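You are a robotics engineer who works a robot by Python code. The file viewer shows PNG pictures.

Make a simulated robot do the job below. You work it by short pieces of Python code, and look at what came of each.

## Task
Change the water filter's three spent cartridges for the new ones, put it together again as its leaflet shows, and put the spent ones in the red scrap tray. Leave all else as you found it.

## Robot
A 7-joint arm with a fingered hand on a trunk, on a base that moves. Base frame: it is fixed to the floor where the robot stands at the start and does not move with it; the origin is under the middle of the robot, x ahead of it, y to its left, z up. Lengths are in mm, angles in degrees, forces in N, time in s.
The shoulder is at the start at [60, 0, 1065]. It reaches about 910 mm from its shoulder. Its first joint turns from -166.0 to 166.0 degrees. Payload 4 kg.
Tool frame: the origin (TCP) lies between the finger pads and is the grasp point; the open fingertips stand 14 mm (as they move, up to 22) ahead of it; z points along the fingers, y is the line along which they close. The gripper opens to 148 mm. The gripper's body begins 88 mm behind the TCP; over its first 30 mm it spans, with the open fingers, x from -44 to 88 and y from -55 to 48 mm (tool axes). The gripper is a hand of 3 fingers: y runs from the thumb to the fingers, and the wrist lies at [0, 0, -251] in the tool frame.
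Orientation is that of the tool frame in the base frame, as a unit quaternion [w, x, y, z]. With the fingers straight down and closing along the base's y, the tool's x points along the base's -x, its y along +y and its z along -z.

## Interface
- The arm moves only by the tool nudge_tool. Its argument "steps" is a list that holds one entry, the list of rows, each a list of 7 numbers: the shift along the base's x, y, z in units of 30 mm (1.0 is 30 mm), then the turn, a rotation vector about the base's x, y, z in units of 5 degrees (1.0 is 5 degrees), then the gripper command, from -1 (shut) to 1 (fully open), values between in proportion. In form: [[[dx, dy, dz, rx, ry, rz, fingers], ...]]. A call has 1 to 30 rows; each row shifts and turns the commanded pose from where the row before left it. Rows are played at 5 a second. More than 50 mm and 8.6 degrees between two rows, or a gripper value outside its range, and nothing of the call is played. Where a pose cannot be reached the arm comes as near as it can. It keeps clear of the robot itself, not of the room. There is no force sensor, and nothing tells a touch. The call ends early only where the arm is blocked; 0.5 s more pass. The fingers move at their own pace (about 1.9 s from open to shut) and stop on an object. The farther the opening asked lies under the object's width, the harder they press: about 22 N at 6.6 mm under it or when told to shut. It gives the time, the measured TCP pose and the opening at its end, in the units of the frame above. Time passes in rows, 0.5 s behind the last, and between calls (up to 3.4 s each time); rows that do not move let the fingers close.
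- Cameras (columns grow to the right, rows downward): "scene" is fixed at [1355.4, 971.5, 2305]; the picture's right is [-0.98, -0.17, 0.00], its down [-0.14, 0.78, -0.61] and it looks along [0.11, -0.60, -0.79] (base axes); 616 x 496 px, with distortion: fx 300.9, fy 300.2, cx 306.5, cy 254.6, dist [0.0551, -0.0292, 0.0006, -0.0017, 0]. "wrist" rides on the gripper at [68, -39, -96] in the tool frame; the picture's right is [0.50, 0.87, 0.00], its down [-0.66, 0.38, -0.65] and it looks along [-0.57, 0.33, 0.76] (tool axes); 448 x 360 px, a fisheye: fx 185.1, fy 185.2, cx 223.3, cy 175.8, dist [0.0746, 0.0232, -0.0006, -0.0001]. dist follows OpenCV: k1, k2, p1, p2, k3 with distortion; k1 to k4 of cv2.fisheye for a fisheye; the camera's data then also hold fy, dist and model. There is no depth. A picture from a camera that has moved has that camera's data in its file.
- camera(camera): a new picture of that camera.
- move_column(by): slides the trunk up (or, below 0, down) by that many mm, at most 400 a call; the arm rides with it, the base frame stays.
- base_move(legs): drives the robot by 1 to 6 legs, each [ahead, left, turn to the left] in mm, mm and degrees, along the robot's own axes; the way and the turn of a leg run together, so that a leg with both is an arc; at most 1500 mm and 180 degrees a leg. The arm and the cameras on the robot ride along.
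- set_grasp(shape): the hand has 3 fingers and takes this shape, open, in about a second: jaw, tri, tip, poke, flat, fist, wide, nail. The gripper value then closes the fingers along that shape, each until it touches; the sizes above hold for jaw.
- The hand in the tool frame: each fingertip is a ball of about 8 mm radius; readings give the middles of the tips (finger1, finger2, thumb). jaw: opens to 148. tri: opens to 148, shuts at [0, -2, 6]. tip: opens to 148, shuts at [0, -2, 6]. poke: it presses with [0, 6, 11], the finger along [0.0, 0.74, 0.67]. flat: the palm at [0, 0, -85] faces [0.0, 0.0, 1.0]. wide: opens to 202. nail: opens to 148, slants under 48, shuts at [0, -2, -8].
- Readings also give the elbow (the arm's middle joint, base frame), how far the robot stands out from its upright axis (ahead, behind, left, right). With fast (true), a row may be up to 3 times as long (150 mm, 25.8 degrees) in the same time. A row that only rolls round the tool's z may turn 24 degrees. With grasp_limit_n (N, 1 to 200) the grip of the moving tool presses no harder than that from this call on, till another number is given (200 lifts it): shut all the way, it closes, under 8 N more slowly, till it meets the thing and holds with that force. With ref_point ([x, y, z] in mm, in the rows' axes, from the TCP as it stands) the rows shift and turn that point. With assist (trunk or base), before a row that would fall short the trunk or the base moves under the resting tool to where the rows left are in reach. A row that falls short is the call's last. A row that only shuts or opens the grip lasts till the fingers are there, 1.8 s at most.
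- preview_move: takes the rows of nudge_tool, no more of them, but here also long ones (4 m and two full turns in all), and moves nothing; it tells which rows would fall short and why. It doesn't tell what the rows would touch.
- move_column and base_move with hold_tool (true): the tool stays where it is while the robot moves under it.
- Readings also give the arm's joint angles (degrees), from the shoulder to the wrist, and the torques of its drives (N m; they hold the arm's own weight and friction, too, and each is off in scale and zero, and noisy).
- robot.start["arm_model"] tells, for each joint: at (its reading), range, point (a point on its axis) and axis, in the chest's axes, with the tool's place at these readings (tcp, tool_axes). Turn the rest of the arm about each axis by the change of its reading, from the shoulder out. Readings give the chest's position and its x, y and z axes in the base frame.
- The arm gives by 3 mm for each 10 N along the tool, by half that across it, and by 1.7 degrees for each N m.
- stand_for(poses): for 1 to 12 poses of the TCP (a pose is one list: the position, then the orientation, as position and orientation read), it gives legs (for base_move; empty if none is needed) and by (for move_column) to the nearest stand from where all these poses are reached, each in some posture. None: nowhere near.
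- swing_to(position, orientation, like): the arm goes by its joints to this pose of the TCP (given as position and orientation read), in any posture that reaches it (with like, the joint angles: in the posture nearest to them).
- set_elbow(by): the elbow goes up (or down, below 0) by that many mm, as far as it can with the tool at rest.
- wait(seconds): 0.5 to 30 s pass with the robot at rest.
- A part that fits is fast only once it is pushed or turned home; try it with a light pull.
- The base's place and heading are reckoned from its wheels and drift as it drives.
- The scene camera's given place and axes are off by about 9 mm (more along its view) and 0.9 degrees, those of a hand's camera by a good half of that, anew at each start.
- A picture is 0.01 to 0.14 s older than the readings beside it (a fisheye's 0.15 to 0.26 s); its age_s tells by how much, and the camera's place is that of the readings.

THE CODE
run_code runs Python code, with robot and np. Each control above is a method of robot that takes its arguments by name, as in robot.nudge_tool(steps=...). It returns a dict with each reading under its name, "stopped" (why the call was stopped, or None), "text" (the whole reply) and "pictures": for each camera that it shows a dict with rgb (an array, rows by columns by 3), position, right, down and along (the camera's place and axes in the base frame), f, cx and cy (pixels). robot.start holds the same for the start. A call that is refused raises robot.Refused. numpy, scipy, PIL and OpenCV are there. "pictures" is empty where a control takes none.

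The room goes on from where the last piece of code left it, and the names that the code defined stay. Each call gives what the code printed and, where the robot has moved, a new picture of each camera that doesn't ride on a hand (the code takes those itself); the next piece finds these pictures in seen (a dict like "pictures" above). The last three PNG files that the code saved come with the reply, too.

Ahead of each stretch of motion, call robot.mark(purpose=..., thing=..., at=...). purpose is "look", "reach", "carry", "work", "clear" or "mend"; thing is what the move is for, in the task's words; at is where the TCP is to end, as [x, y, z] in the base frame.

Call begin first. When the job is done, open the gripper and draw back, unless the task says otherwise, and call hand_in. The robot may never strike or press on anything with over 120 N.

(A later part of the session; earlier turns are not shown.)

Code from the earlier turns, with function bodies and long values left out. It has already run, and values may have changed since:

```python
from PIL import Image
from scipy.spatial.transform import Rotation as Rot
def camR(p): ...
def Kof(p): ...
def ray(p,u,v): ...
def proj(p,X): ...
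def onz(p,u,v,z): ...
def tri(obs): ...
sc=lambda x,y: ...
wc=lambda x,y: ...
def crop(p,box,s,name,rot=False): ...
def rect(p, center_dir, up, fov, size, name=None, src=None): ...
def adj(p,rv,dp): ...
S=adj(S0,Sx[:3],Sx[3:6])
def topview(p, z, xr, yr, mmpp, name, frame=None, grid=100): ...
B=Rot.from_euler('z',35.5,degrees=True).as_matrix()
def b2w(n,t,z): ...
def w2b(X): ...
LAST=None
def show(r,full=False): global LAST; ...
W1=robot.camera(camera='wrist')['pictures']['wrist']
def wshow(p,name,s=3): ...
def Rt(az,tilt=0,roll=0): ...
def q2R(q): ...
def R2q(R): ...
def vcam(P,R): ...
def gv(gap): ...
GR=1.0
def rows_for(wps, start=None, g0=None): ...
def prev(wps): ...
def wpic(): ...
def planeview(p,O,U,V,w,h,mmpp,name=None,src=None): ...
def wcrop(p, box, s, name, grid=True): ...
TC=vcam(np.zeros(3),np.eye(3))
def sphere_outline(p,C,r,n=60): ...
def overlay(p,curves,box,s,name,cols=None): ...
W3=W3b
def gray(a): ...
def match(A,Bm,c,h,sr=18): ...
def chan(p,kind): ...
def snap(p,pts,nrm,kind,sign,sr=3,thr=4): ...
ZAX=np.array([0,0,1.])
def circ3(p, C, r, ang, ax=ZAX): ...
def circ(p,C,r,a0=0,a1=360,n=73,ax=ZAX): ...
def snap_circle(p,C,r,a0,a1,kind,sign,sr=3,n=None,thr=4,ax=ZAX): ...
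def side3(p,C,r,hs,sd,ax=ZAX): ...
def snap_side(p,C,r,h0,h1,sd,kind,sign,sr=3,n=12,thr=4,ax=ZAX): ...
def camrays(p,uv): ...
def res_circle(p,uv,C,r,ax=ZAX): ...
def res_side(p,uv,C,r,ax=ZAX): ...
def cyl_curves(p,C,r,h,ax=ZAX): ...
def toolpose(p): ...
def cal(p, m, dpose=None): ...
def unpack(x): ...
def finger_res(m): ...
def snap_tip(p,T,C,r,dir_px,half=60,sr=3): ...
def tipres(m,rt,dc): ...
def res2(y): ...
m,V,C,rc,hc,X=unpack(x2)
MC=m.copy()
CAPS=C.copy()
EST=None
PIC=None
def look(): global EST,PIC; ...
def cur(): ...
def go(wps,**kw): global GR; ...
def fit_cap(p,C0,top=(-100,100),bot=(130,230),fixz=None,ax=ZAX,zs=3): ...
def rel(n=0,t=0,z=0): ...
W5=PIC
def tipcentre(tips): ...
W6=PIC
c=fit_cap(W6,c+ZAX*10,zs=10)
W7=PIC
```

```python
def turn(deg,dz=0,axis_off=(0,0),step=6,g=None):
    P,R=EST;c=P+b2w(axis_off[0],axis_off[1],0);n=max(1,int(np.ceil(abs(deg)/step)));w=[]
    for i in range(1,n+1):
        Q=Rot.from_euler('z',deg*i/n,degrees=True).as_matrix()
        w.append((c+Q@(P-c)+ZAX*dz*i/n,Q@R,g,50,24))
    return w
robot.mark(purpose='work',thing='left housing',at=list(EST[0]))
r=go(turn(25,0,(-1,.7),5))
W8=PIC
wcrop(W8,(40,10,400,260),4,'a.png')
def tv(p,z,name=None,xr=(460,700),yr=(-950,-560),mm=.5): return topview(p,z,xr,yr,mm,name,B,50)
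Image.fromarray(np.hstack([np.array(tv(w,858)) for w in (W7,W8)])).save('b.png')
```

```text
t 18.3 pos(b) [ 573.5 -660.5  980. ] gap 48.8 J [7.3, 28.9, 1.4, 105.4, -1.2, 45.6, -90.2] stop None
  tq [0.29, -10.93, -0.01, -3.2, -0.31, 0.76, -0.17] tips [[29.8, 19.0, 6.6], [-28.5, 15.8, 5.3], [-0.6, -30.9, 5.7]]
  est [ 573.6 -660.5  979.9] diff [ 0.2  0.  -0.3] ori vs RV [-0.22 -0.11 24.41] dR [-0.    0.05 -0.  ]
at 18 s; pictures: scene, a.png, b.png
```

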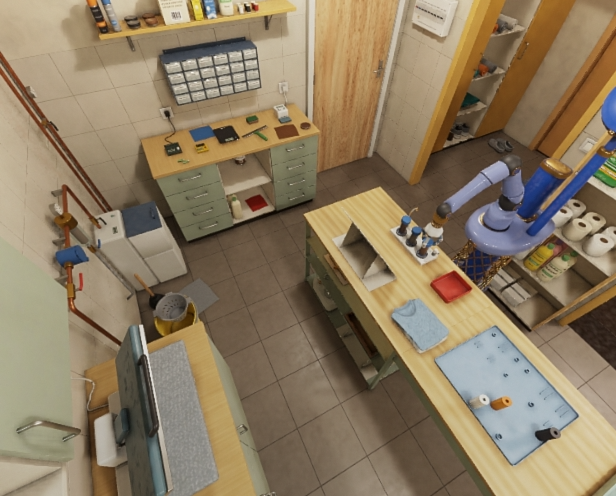

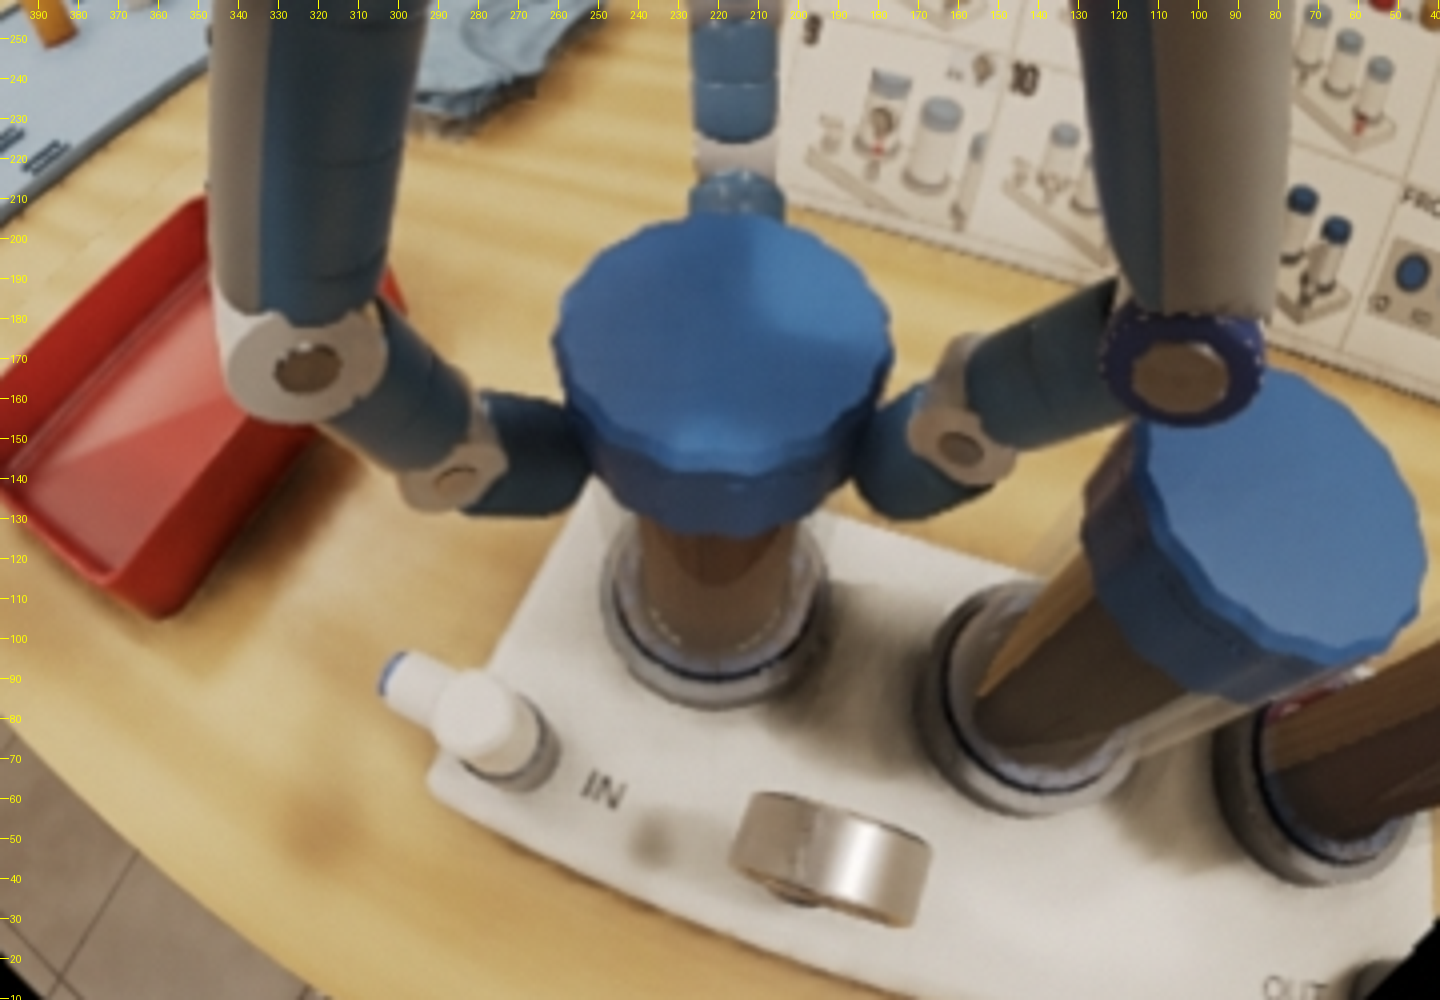

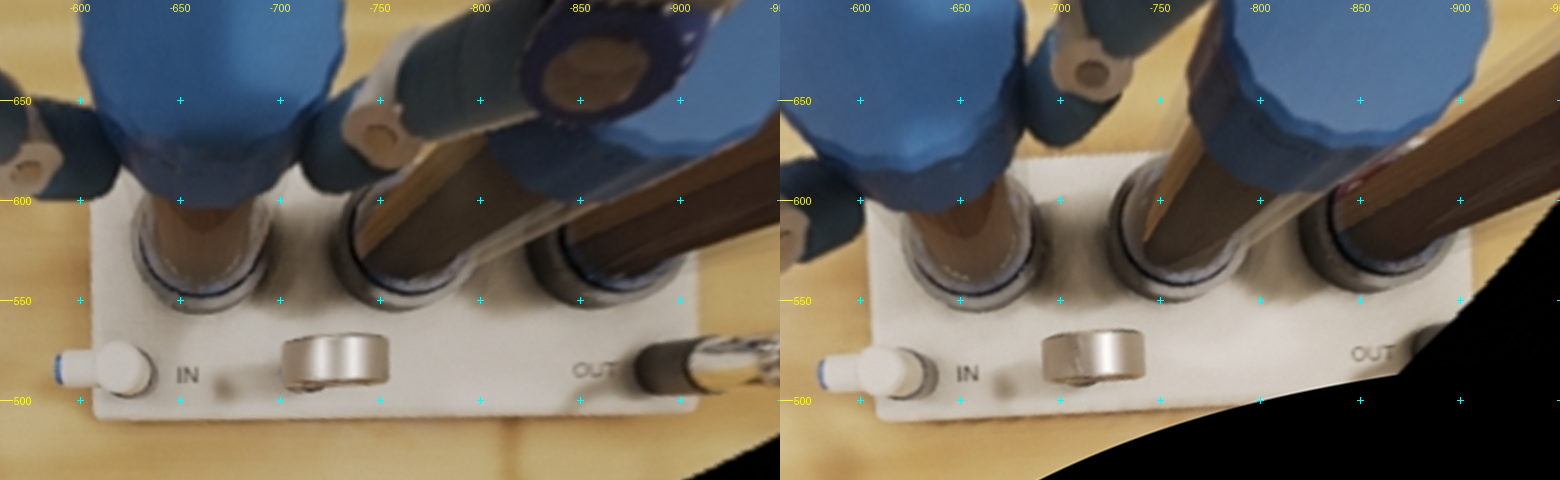

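```python
r=go(turn(25,3,(-.5,.7),5))
W9=PIC
wcrop(W9,(40,10,400,260),4,'a.png')
Image.fromarray(np.hstack([np.array(tv(w,858)) for w in (W8,W9)])).save('b.png')
for w in (W7,W8,W9): fit_cap(w,w['tcp']+b2w(-1,1,7),zs=5)
```

```text
t 19.6 pos(b) [ 574.4 -660.   981.4] gap 48.3 J [10.8, 29.0, 5.9, 105.1, -4.2, 46.0, -113.1] stop None
  tq [2.26, -14.43, -1.75, -5.02, -0.96, 0.96, -0.1] tips [[30.5, 18.5, 6.5], [-25.4, 17.1, 4.6], [-0.6, -30.9, 5.7]]
  est [ 575.5 -659.7  981.9] diff [2.1 0.5 1.1] ori vs RV [-0.26 -0.09 49.76] dR [-0.09  0.05 -0.04]
cap [ 573.4 -659.6  987.7] rel tcp [-0.3  1.5  6.7] rms 0.43 50
cap [ 574.2 -658.6  987.6] rel tcp [0.6 1.9 7.7] rms 0.39 50
cap [ 573.5 -658.6  989.1] rel tcp [-2.   1.1  7.1] rms 0.41 49
at 20 s; pictures: scene, a.png, b.png
```

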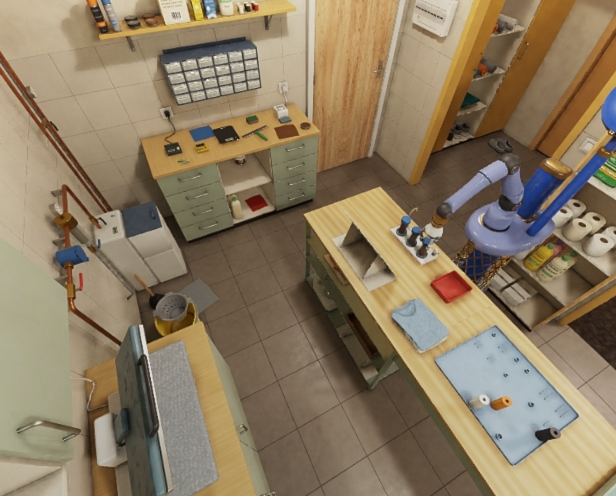

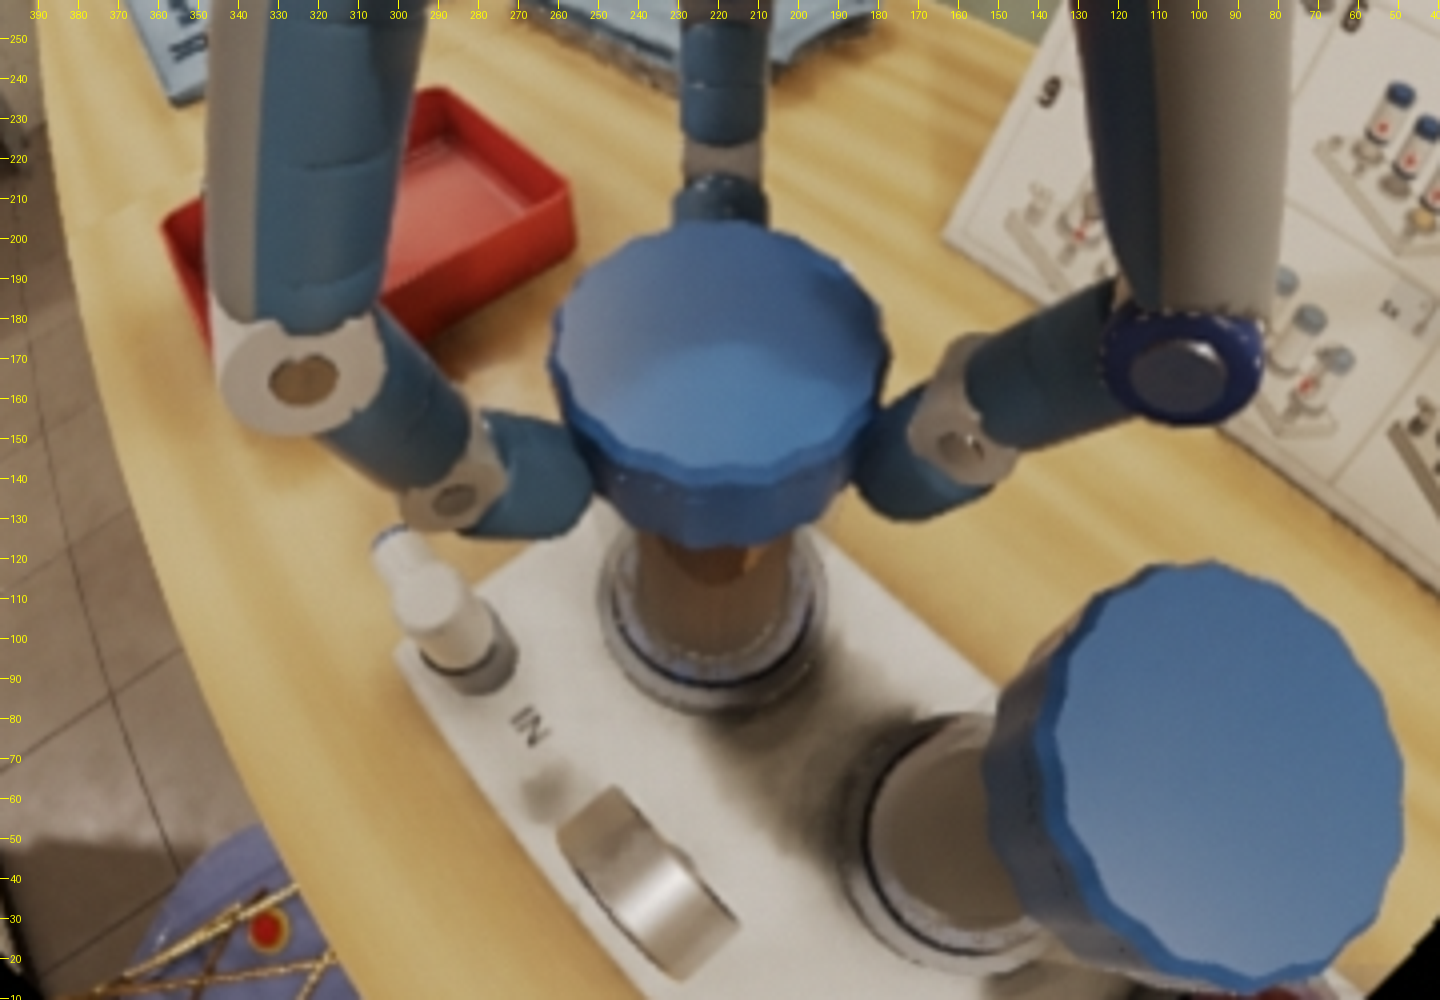

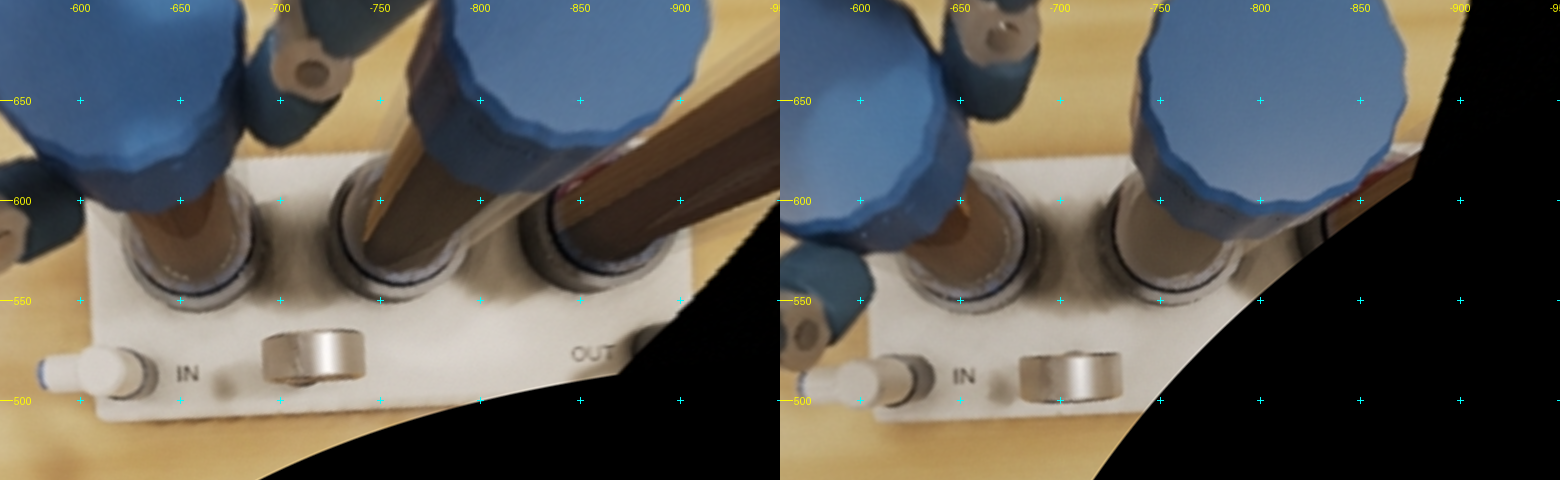

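```python
r=go(turn(25,4,(-1.5,.5),5))
W10=PIC
wcrop(W10,(40,10,400,260),4,'a.png')
Image.fromarray(np.hstack([np.array(tv(w,858)) for w in (W9,W10)])).save('b.png')
fit_cap(W10,W10['tcp']+b2w(-1,1,7),zs=5);
```

```text
t 20.9 pos(b) [ 572.9 -656.6  981.8] gap 48.5 J [15.6, 29.2, 12.1, 105.1, -8.1, 46.7, -134.6] stop None
  tq [1.99, -18.03, -0.57, -7.77, -0.85, 0.48, -0.09] tips [[30.5, 18.5, 6.5], [-25.9, 17.5, 5.9], [-0.6, -30.9, 5.7]]
  est [ 573.4 -657.6  982. ] diff [ 1.  -1.9  0.4] ori vs RV [ 0.14  0.25 74.71] dR [-0.04  0.07  0.05]
cap [ 570.7 -657.2  988.9] rel tcp [-2.7  0.4  6.9] rms 0.43 48
at 21 s; pictures: scene, a.png, b.png
```

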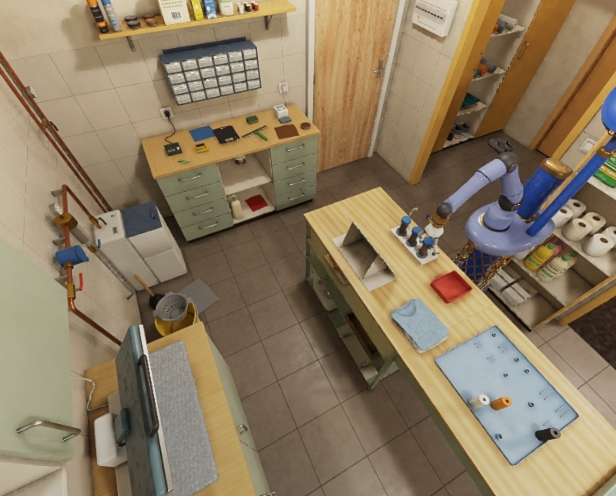

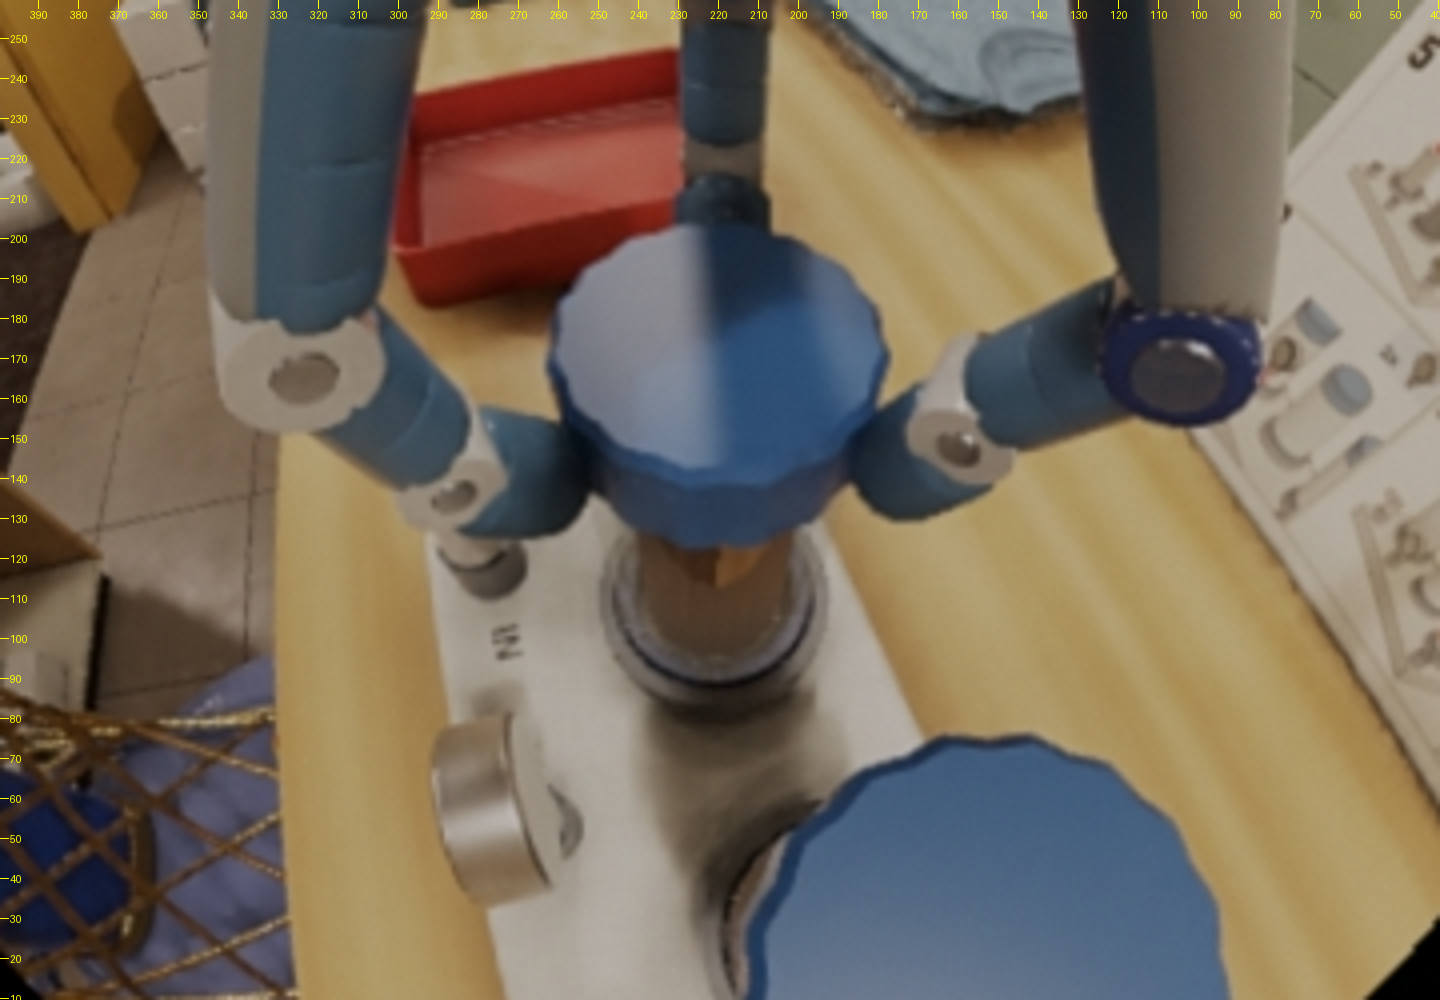

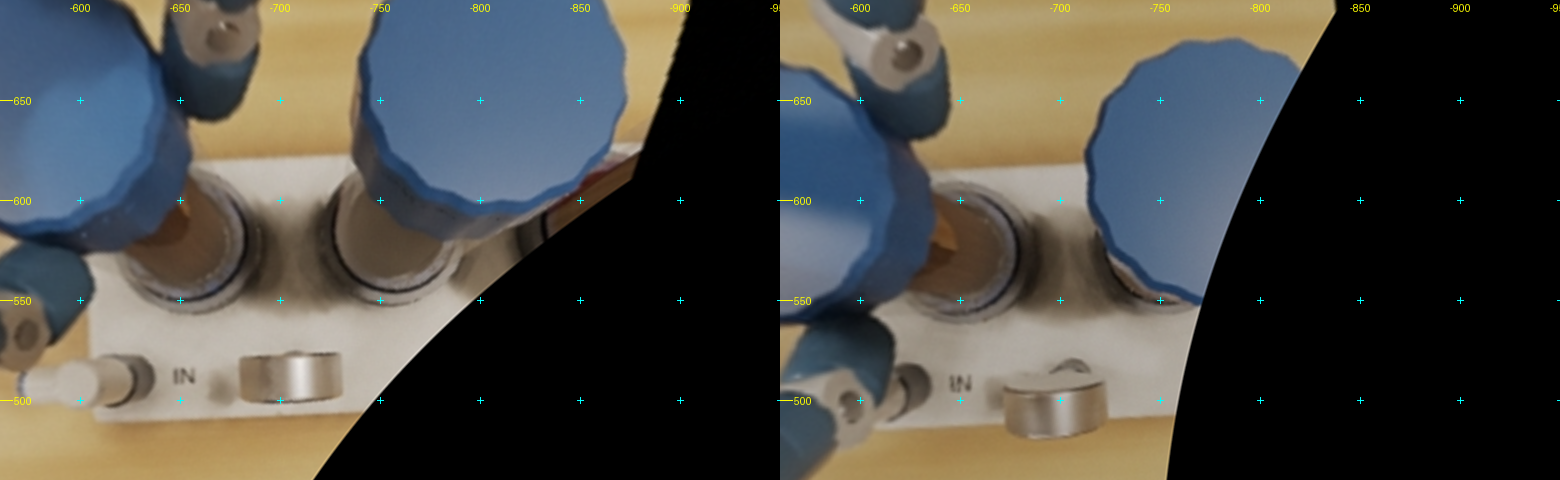

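```python
r=go(turn(27,-1,(-1,0),5.5))
W11=PIC
wcrop(W11,(40,10,400,260),4,'a.png')
Image.fromarray(np.hstack([np.array(tv(w,858)) for w in (W10,W11)])).save('b.png')
fit_cap(W11,W11['tcp']+b2w(-1,1,7),zs=5);print(r['text'])
```

```text
t 22.3 pos(b) [ 572.7 -656.5  982.2] gap 47.8 J [20.6, 29.9, 18.7, 105.2, -12.7, 47.1, -158.0] stop None
  tq [2.67, -17.17, -0.73, -7.89, -1.1, 0.14, -0.09] tips [[30.5, 18.7, 5.8], [-26.6, 16.4, 5.7], [-0.6, -30.9, 5.7]]
  est [ 573.7 -656.1  981.9] diff [ 2.   0.9 -0.6] ori vs RV [  0.16   0.39 101.92] dR [-0.13 -0.01  0.03]
cap [ 571.5 -656.4  988.8] rel tcp [-2.2 -0.3  6.9] rms 0.39 50
time: 22.3
position: [847.5, -201.9, 982.2]
orientation: [0.003, 0.806, -0.592, 0.0]
finger_gap: 47.8
shape: jaw
fingertips: [[30.5, 18.7, 5.8], [-26.6, 16.4, 5.7], [-0.6, -30.9, 5.7]]
joint angles: [20.6, 29.9, 18.7, 105.2, -12.7, 47.1, -158.0]
joint torques: [2.67, -17.17, -0.73, -7.89, -1.1, 0.14, -0.09]
elbow: [641.0, -361.4, 1426.7]
joints allow a turn about the tool's z of: [360.0, -50.0]
trunk travel left (down, up): [-589.0, 1.0]
robot x, y, heading: [404.8, -456.1, 34.9]
stands out: [580.0, 331.0, 326.0, 299.0]
chest position: [404.7, -454.8, 1154.3]
chest axes: [[0.8195, 0.5731, -0.0007], [-0.5731, 0.8195, -0.0005], [0.0003, 0.0008, 1.0]]
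at 22 s; pictures: scene, a.png, b.png
```

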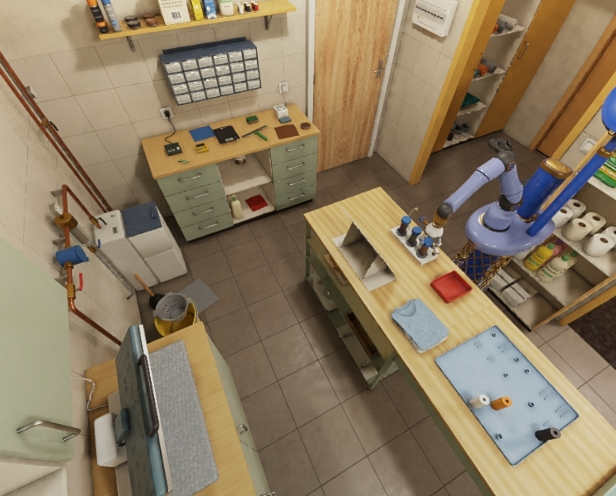

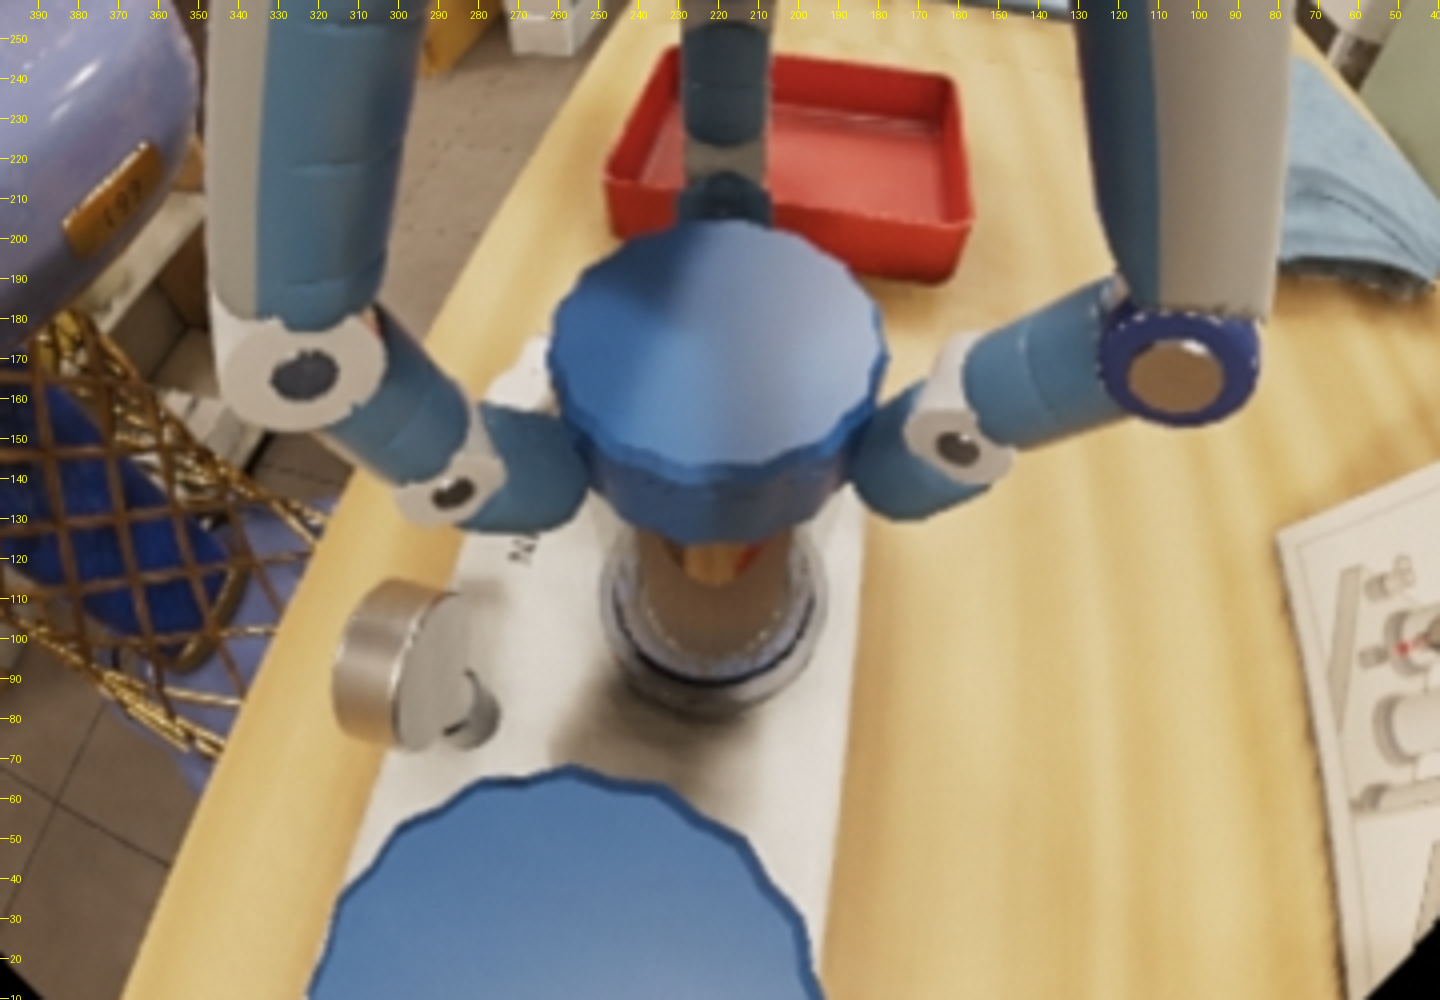

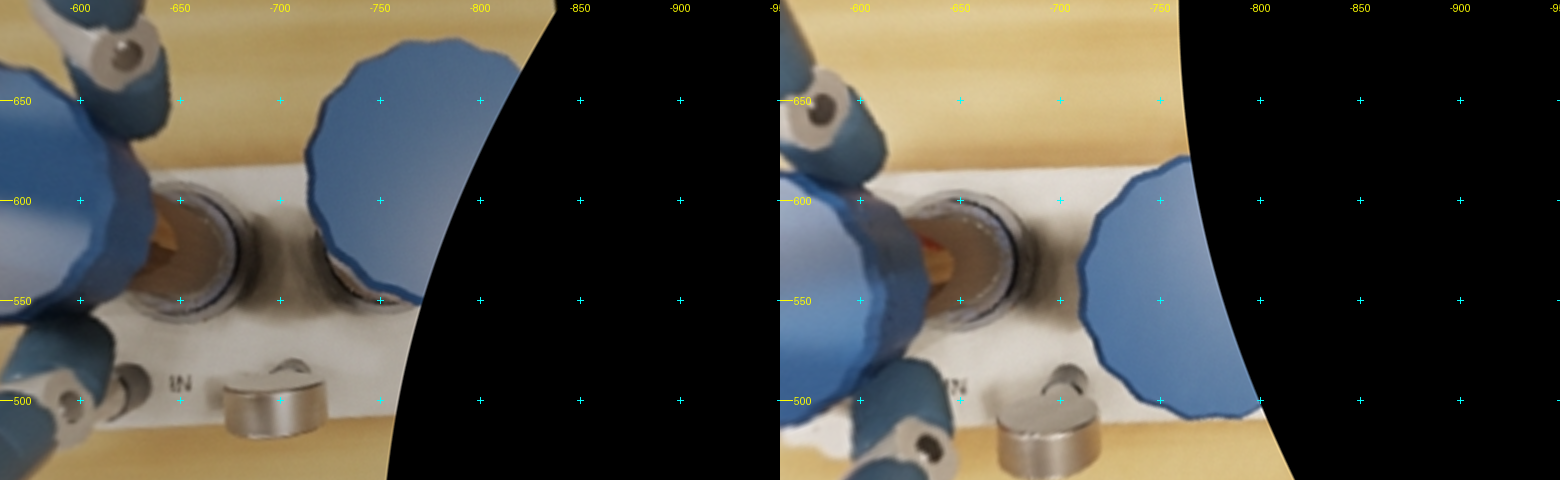

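```python
Tm=cal(TC,MC)
def onfinger(u,v,off=-10):
    o_,d=ray(Tm,u,v);e=np.array([.866,.5,0]);nn=np.array([-.5,.866,0]);s=(off-o_@nn)/(d@nn);X=o_+s*d
    return round(X@e,1),round(X[2],1)
print('gap79 knuckle',onfinger(337.5,164),'distal',onfinger(302,130),'outer',onfinger(316,126),onfinger(360,162))
print('gap50 knuckle',onfinger(325.5,165),'distal',onfinger(287,134.5),'outer',onfinger(301,131),onfinger(347,163))
a=cal(W1,MC)
print('spout top',w2b(tri([(a,135,146.5),(S,380+34,195+13.5)])[0]),'riser',w2b(onz(cal(W3,MC),69,66,862)))
print('gauge top',w2b(tri([(a,229,165),(cal(W3,MC),168,48)])[0]))
rows=[[0,0,0,0,0,-4.5,0]]*13
print(robot.preview_move(steps=[rows])['text'])
```

```text
gap79 knuckle (np.float64(61.7), np.float64(-44.0)) distal (np.float64(57.5), np.float64(-13.0)) outer (np.float64(64.6), np.float64(-14.8)) (np.float64(69.4), np.float64(-47.6))
gap50 knuckle (np.float64(57.4), np.float64(-42.1)) distal (np.float64(49.5), np.float64(-11.2)) outer (np.float64(56.7), np.float64(-13.5)) (np.float64(65.0), np.float64(-45.5))
spout top [ 507.86015963 -879.87009169 1001.4       ] riser [ 516.93326831 -887.9182665   862.        ]
gauge top [ 513.28017867 -707.47124195  932.8       ]
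every row is in reach
fingertips at the last pose, as now bent (base frame): [[877.0, -225.0, 980.0], [821.0, -217.0, 980.0], [852.0, -173.0, 980.0]]
at 22 s; pictures: scene
```

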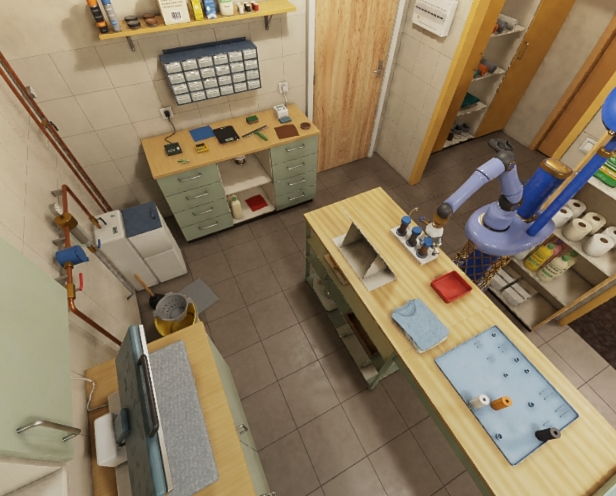

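```python
def raw(rows,**kw):
    global GR
    rows=[[float(x) for x in r] for r in rows]
    for i in range(0,len(rows),30):
        r=robot.nudge_tool(steps=[rows[i:i+30]],**kw);show(r)
        if r['stopped']: print(r['text']);break
    GR=rows[-1][6]
    print('  tq',r['joint torques'],'tips',r['fingertips']);look();return r
def shift(n=0,t=0,z=0,g=None,k=1): return [[*(b2w(n,t,z)/30/k),0,0,0,GR if g is None else g]]*k
def roll(deg,g,step=22):
    n=int(np.ceil(abs(deg)/step));return [[0,0,0,0,0,deg/n/5,g]]*n
r=raw(shift(0,0,-5,GR)+shift(0,0,0,gv(68))+roll(-282,gv(68)))
W12=PIC;c=fit_cap(W12,W12['tcp']+b2w(-1,1,7),zs=5)
overlay(W12,cyl_curves(W12,c,rc,hc),(40,10,400,260),4,'a.png');
```

```text
t 26.6 pos(b) [ 573.7 -658.4  980.3] gap 67.8 J [-28.9, 37.5, -46.5, 105.2, 34.2, 52.3, 86.3] stop None
  tq [-0.6, -12.31, -3.61, -4.7, -0.06, 0.0, -0.04] tips [[35.7, 21.0, 6.1], [-36.4, 20.9, 5.8], [0.2, -42.1, 6.0]]
  est [ 573.7 -658.1  980.6] diff [-0.1  0.6  0.5] ori vs RV [-2.0000e-02 -2.3000e-01  1.7965e+02] dR [-0.02 -0.1  -0.01]
cap [ 569.4 -658.4  989.1] rel tcp [-4.3 -0.4  8.6] rms 0.39 47
at 27 s; pictures: scene, a.png
```

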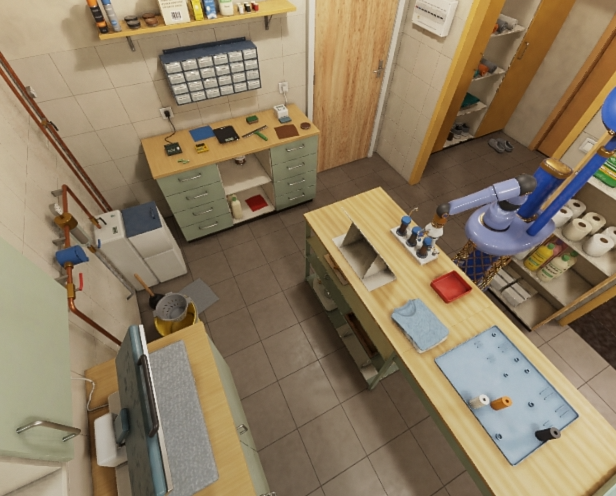

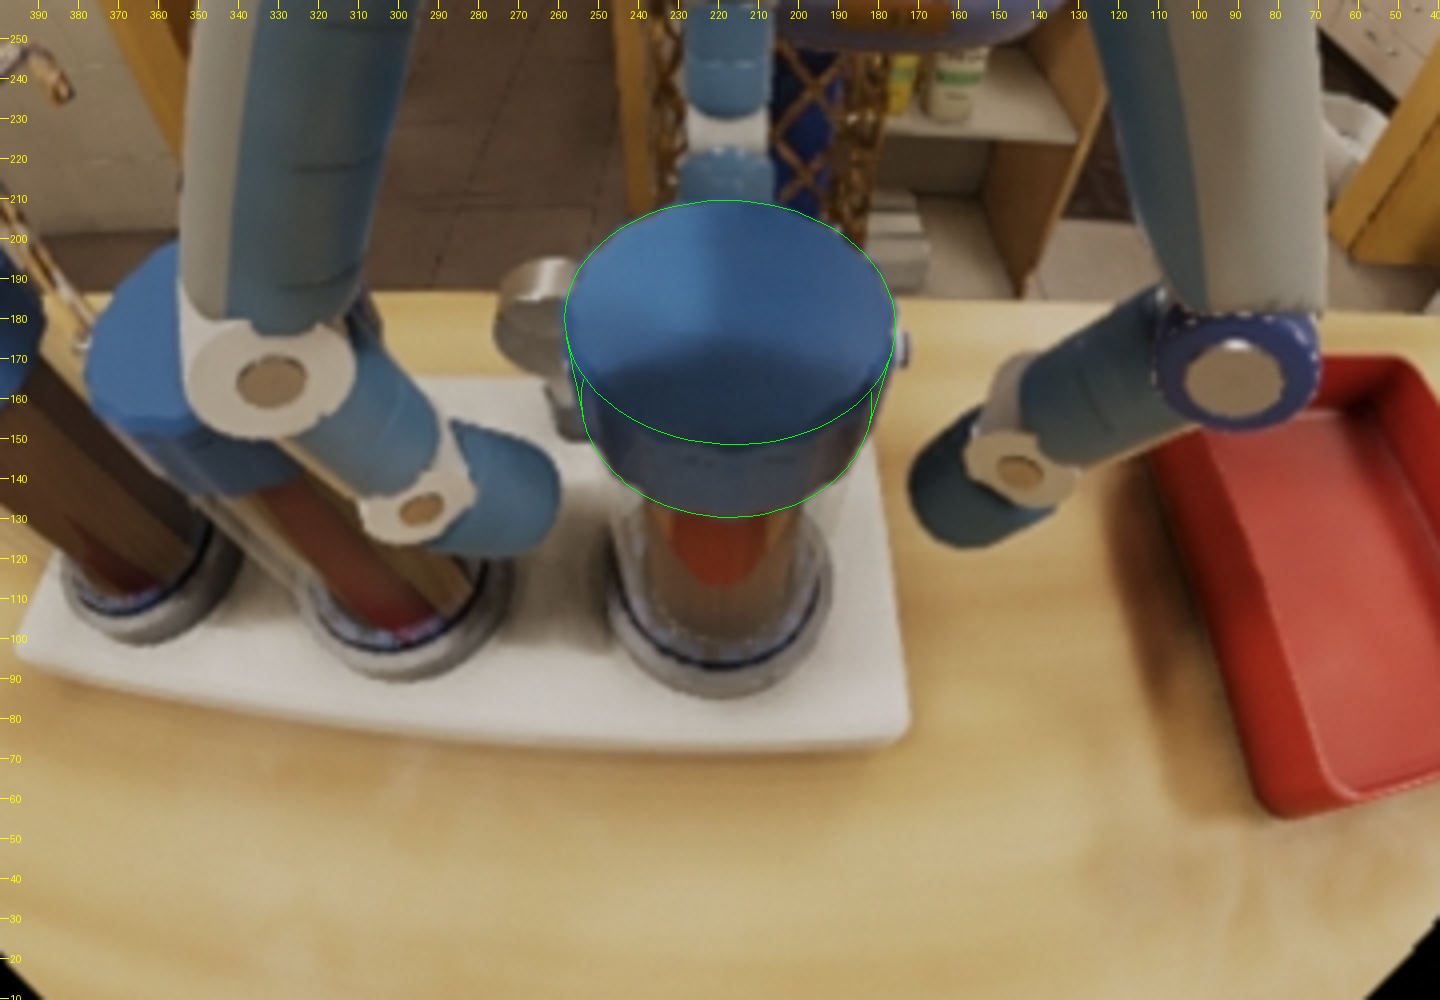

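```python
def screw(deg,dz,g=None,step=8.4):
    n=int(np.ceil(abs(deg)/step));g=GR if g is None else g
    return [[0,0,dz/n/30,0,0,deg/n/5,g]]*n
r=raw(shift(-3.6,-.3,1.5)+shift(0,0,0,gv(40)))
c=fit_cap(PIC,c,zs=5);print(tipcentre(LAST['fingertips']))
r=raw(screw(90,3.5))
c=fit_cap(PIC,c,zs=5)
overlay(PIC,cyl_curves(PIC,c,rc,hc),(40,10,400,260),4,'a.png');
```

```text
t 28.3 pos(b) [ 570.1 -658.2  981.4] gap 51.2 J [-29.1, 36.8, -46.6, 106.2, 33.9, 51.8, 85.8] stop None
  tq [-0.22, -13.85, -4.7, -4.16, -0.5, 0.6, -0.1] tips [[27.7, 16.5, 5.6], [-28.1, 15.9, 4.3], [0.1, -32.4, 4.5]]
  est [ 570.6 -658.5  981.3] diff [ 1.1 -0.6 -0.2] ori vs RV [ -0.18  -0.33 179.97] dR [ 0.04  0.02 -0.05]
cap [ 569.8 -657.5  989.5] rel tcp [-0.8  1.   8.2] rms 0.39 48
(array([0. , 0.1, 0. ]), 32.3)
t 30.9 pos(b) [ 569.1 -659.6  982.3] gap 51.2 J [-14.2, 30.8, -26.2, 105.7, 18.0, 48.0, 8.7] stop None
  tq [0.91, -15.65, -3.76, -6.31, -0.66, 0.49, -0.06] tips [[28.0, 15.4, 6.4], [-28.1, 15.9, 4.3], [0.1, -32.4, 4.5]]
  est [ 569.8 -658.6  982.4] diff [1.4 1.9 0.3] ori vs RV [-8.000e-02  4.200e-01 -9.032e+01] dR [0.07 0.09 0.15]
cap [ 569.  -659.2  989.6] rel tcp [-0.8 -0.6  7.2] rms 0.39 49
at 31 s; pictures: scene, a.png
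```

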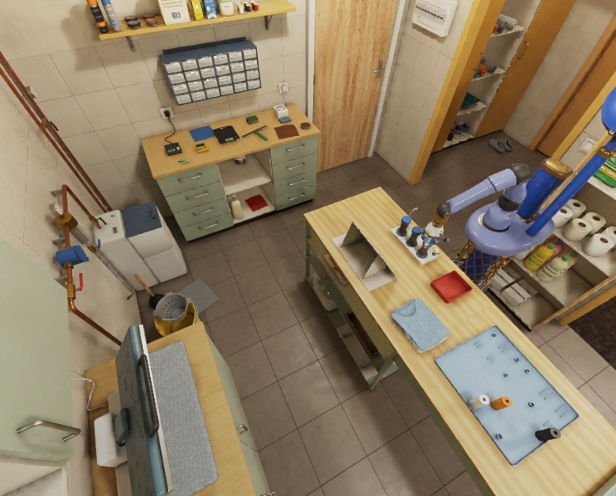

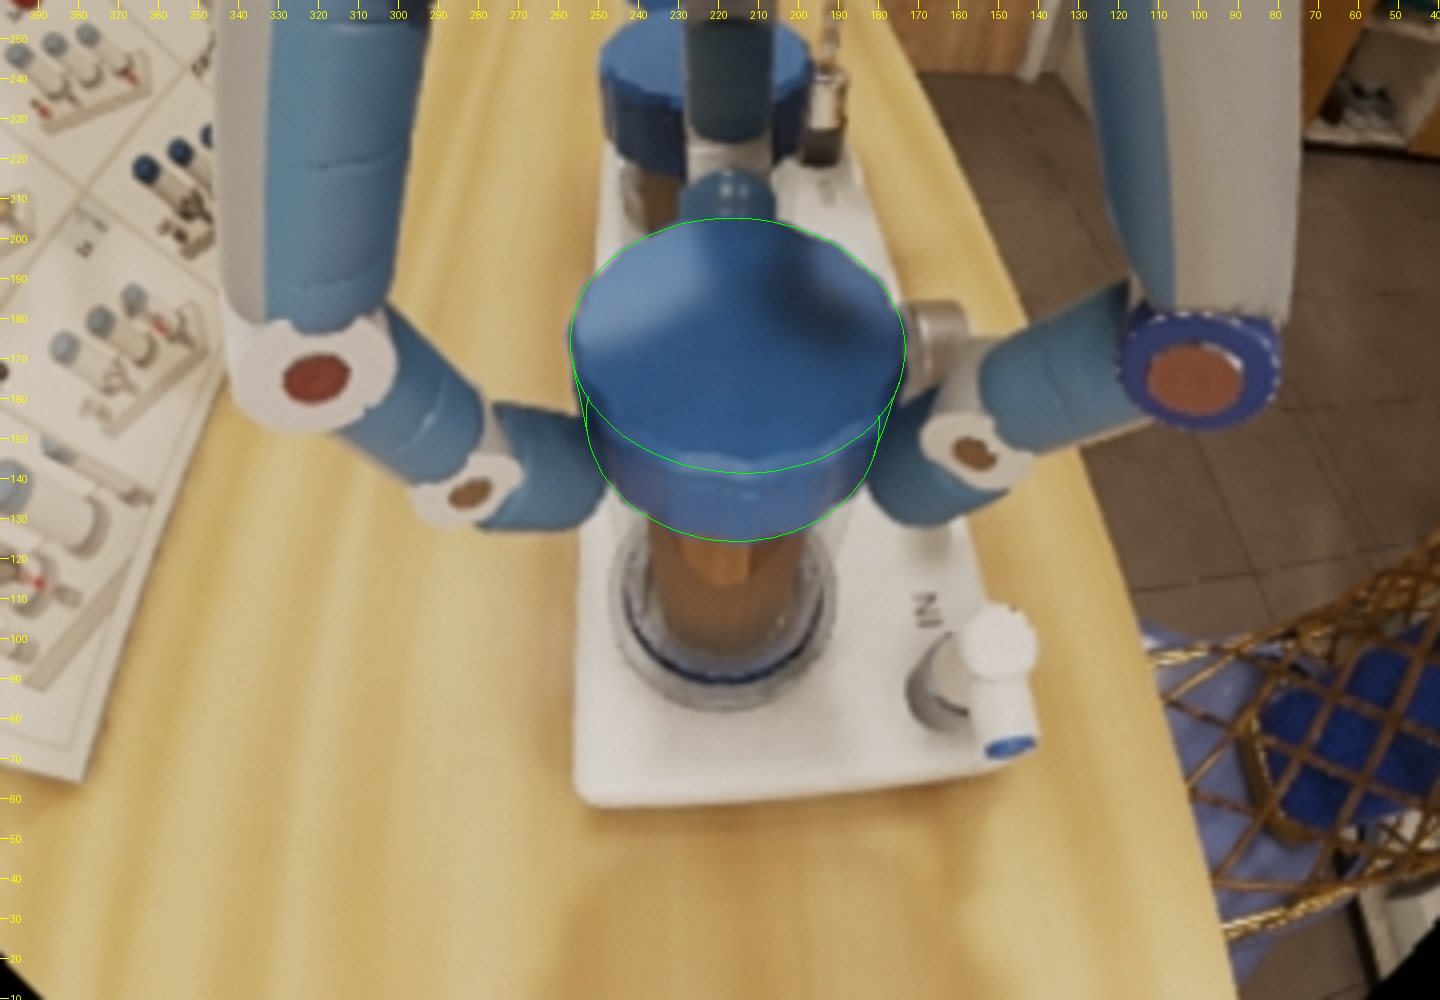

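```python
r=raw(screw(90,1.5))
c=fit_cap(PIC,c,zs=5)
overlay(PIC,cyl_curves(PIC,c,rc,hc),(40,10,400,260),4,'a.png');
```

```text
t 33.5 pos(b) [ 568.2 -658.7  982.7] gap 51.4 J [1.2, 28.2, -6.1, 106.0, 3.7, 46.3, -69.5] stop None
  tq [1.61, -18.93, -2.05, -8.59, -0.76, 0.01, -0.08] tips [[29.6, 15.8, 5.5], [-28.1, 15.9, 4.3], [0.1, -34.8, 6.3]]
  est [ 569.1 -658.7  983. ] diff [ 1.8 -0.   0.6] ori vs RV [-0.2   0.31 -0.12] dR [ 0.05  0.05 -0.01]
cap [ 569.9 -659.6  989.5] rel tcp [ 0.8 -0.9  6.5] rms 0.42 50
at 34 s; pictures: scene, a.png
```

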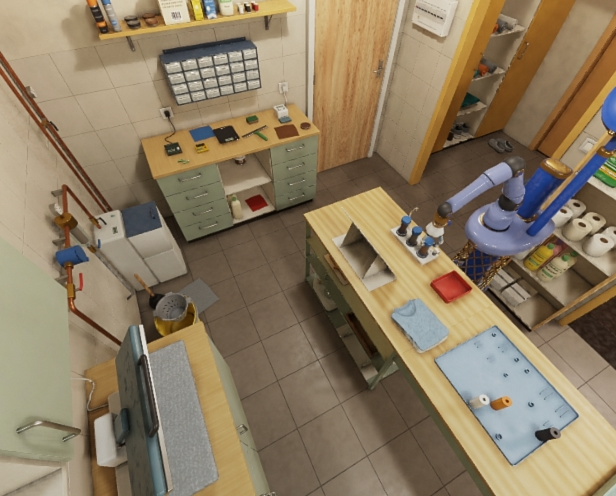

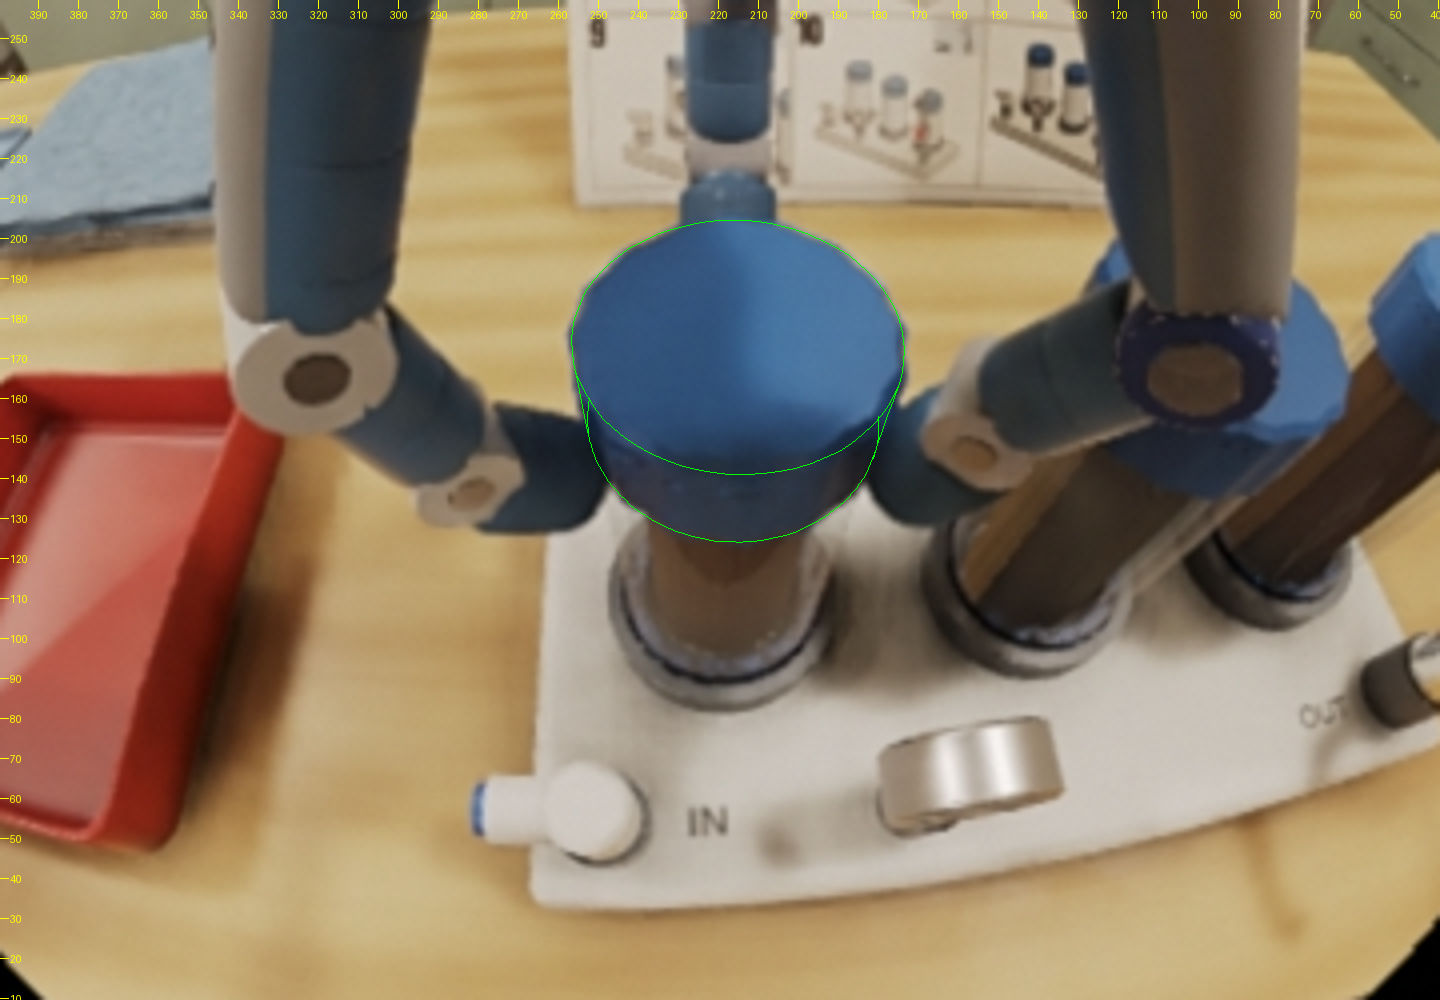

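```python
r=raw(screw(100,0))
c=fit_cap(PIC,c,zs=5)
overlay(PIC,cyl_curves(PIC,c,rc,hc),(40,10,400,260),4,'a.png');
```

```text
t 36.5 pos(b) [ 569.3 -659.2  983.3] gap 51.4 J [19.0, 28.8, 16.2, 106.2, -10.7, 46.5, -157.9] stop None
  tq [1.67, -17.42, 0.02, -8.27, -0.63, -0.12, -0.07] tips [[28.5, 15.3, 6.0], [-28.8, 16.5, 6.1], [-0.7, -33.1, 4.9]]
  est [ 569.5 -658.9  983.6] diff [0.4 0.8 0.7] ori vs RV [-3.0000e-02  3.0000e-02  1.0003e+02] dR [-0.08 -0.01  0.01]
cap [ 570.7 -657.3  990.5] rel tcp [1.2 1.6 6.9] rms 0.41 48
at 36 s; pictures: scene, a.png
```

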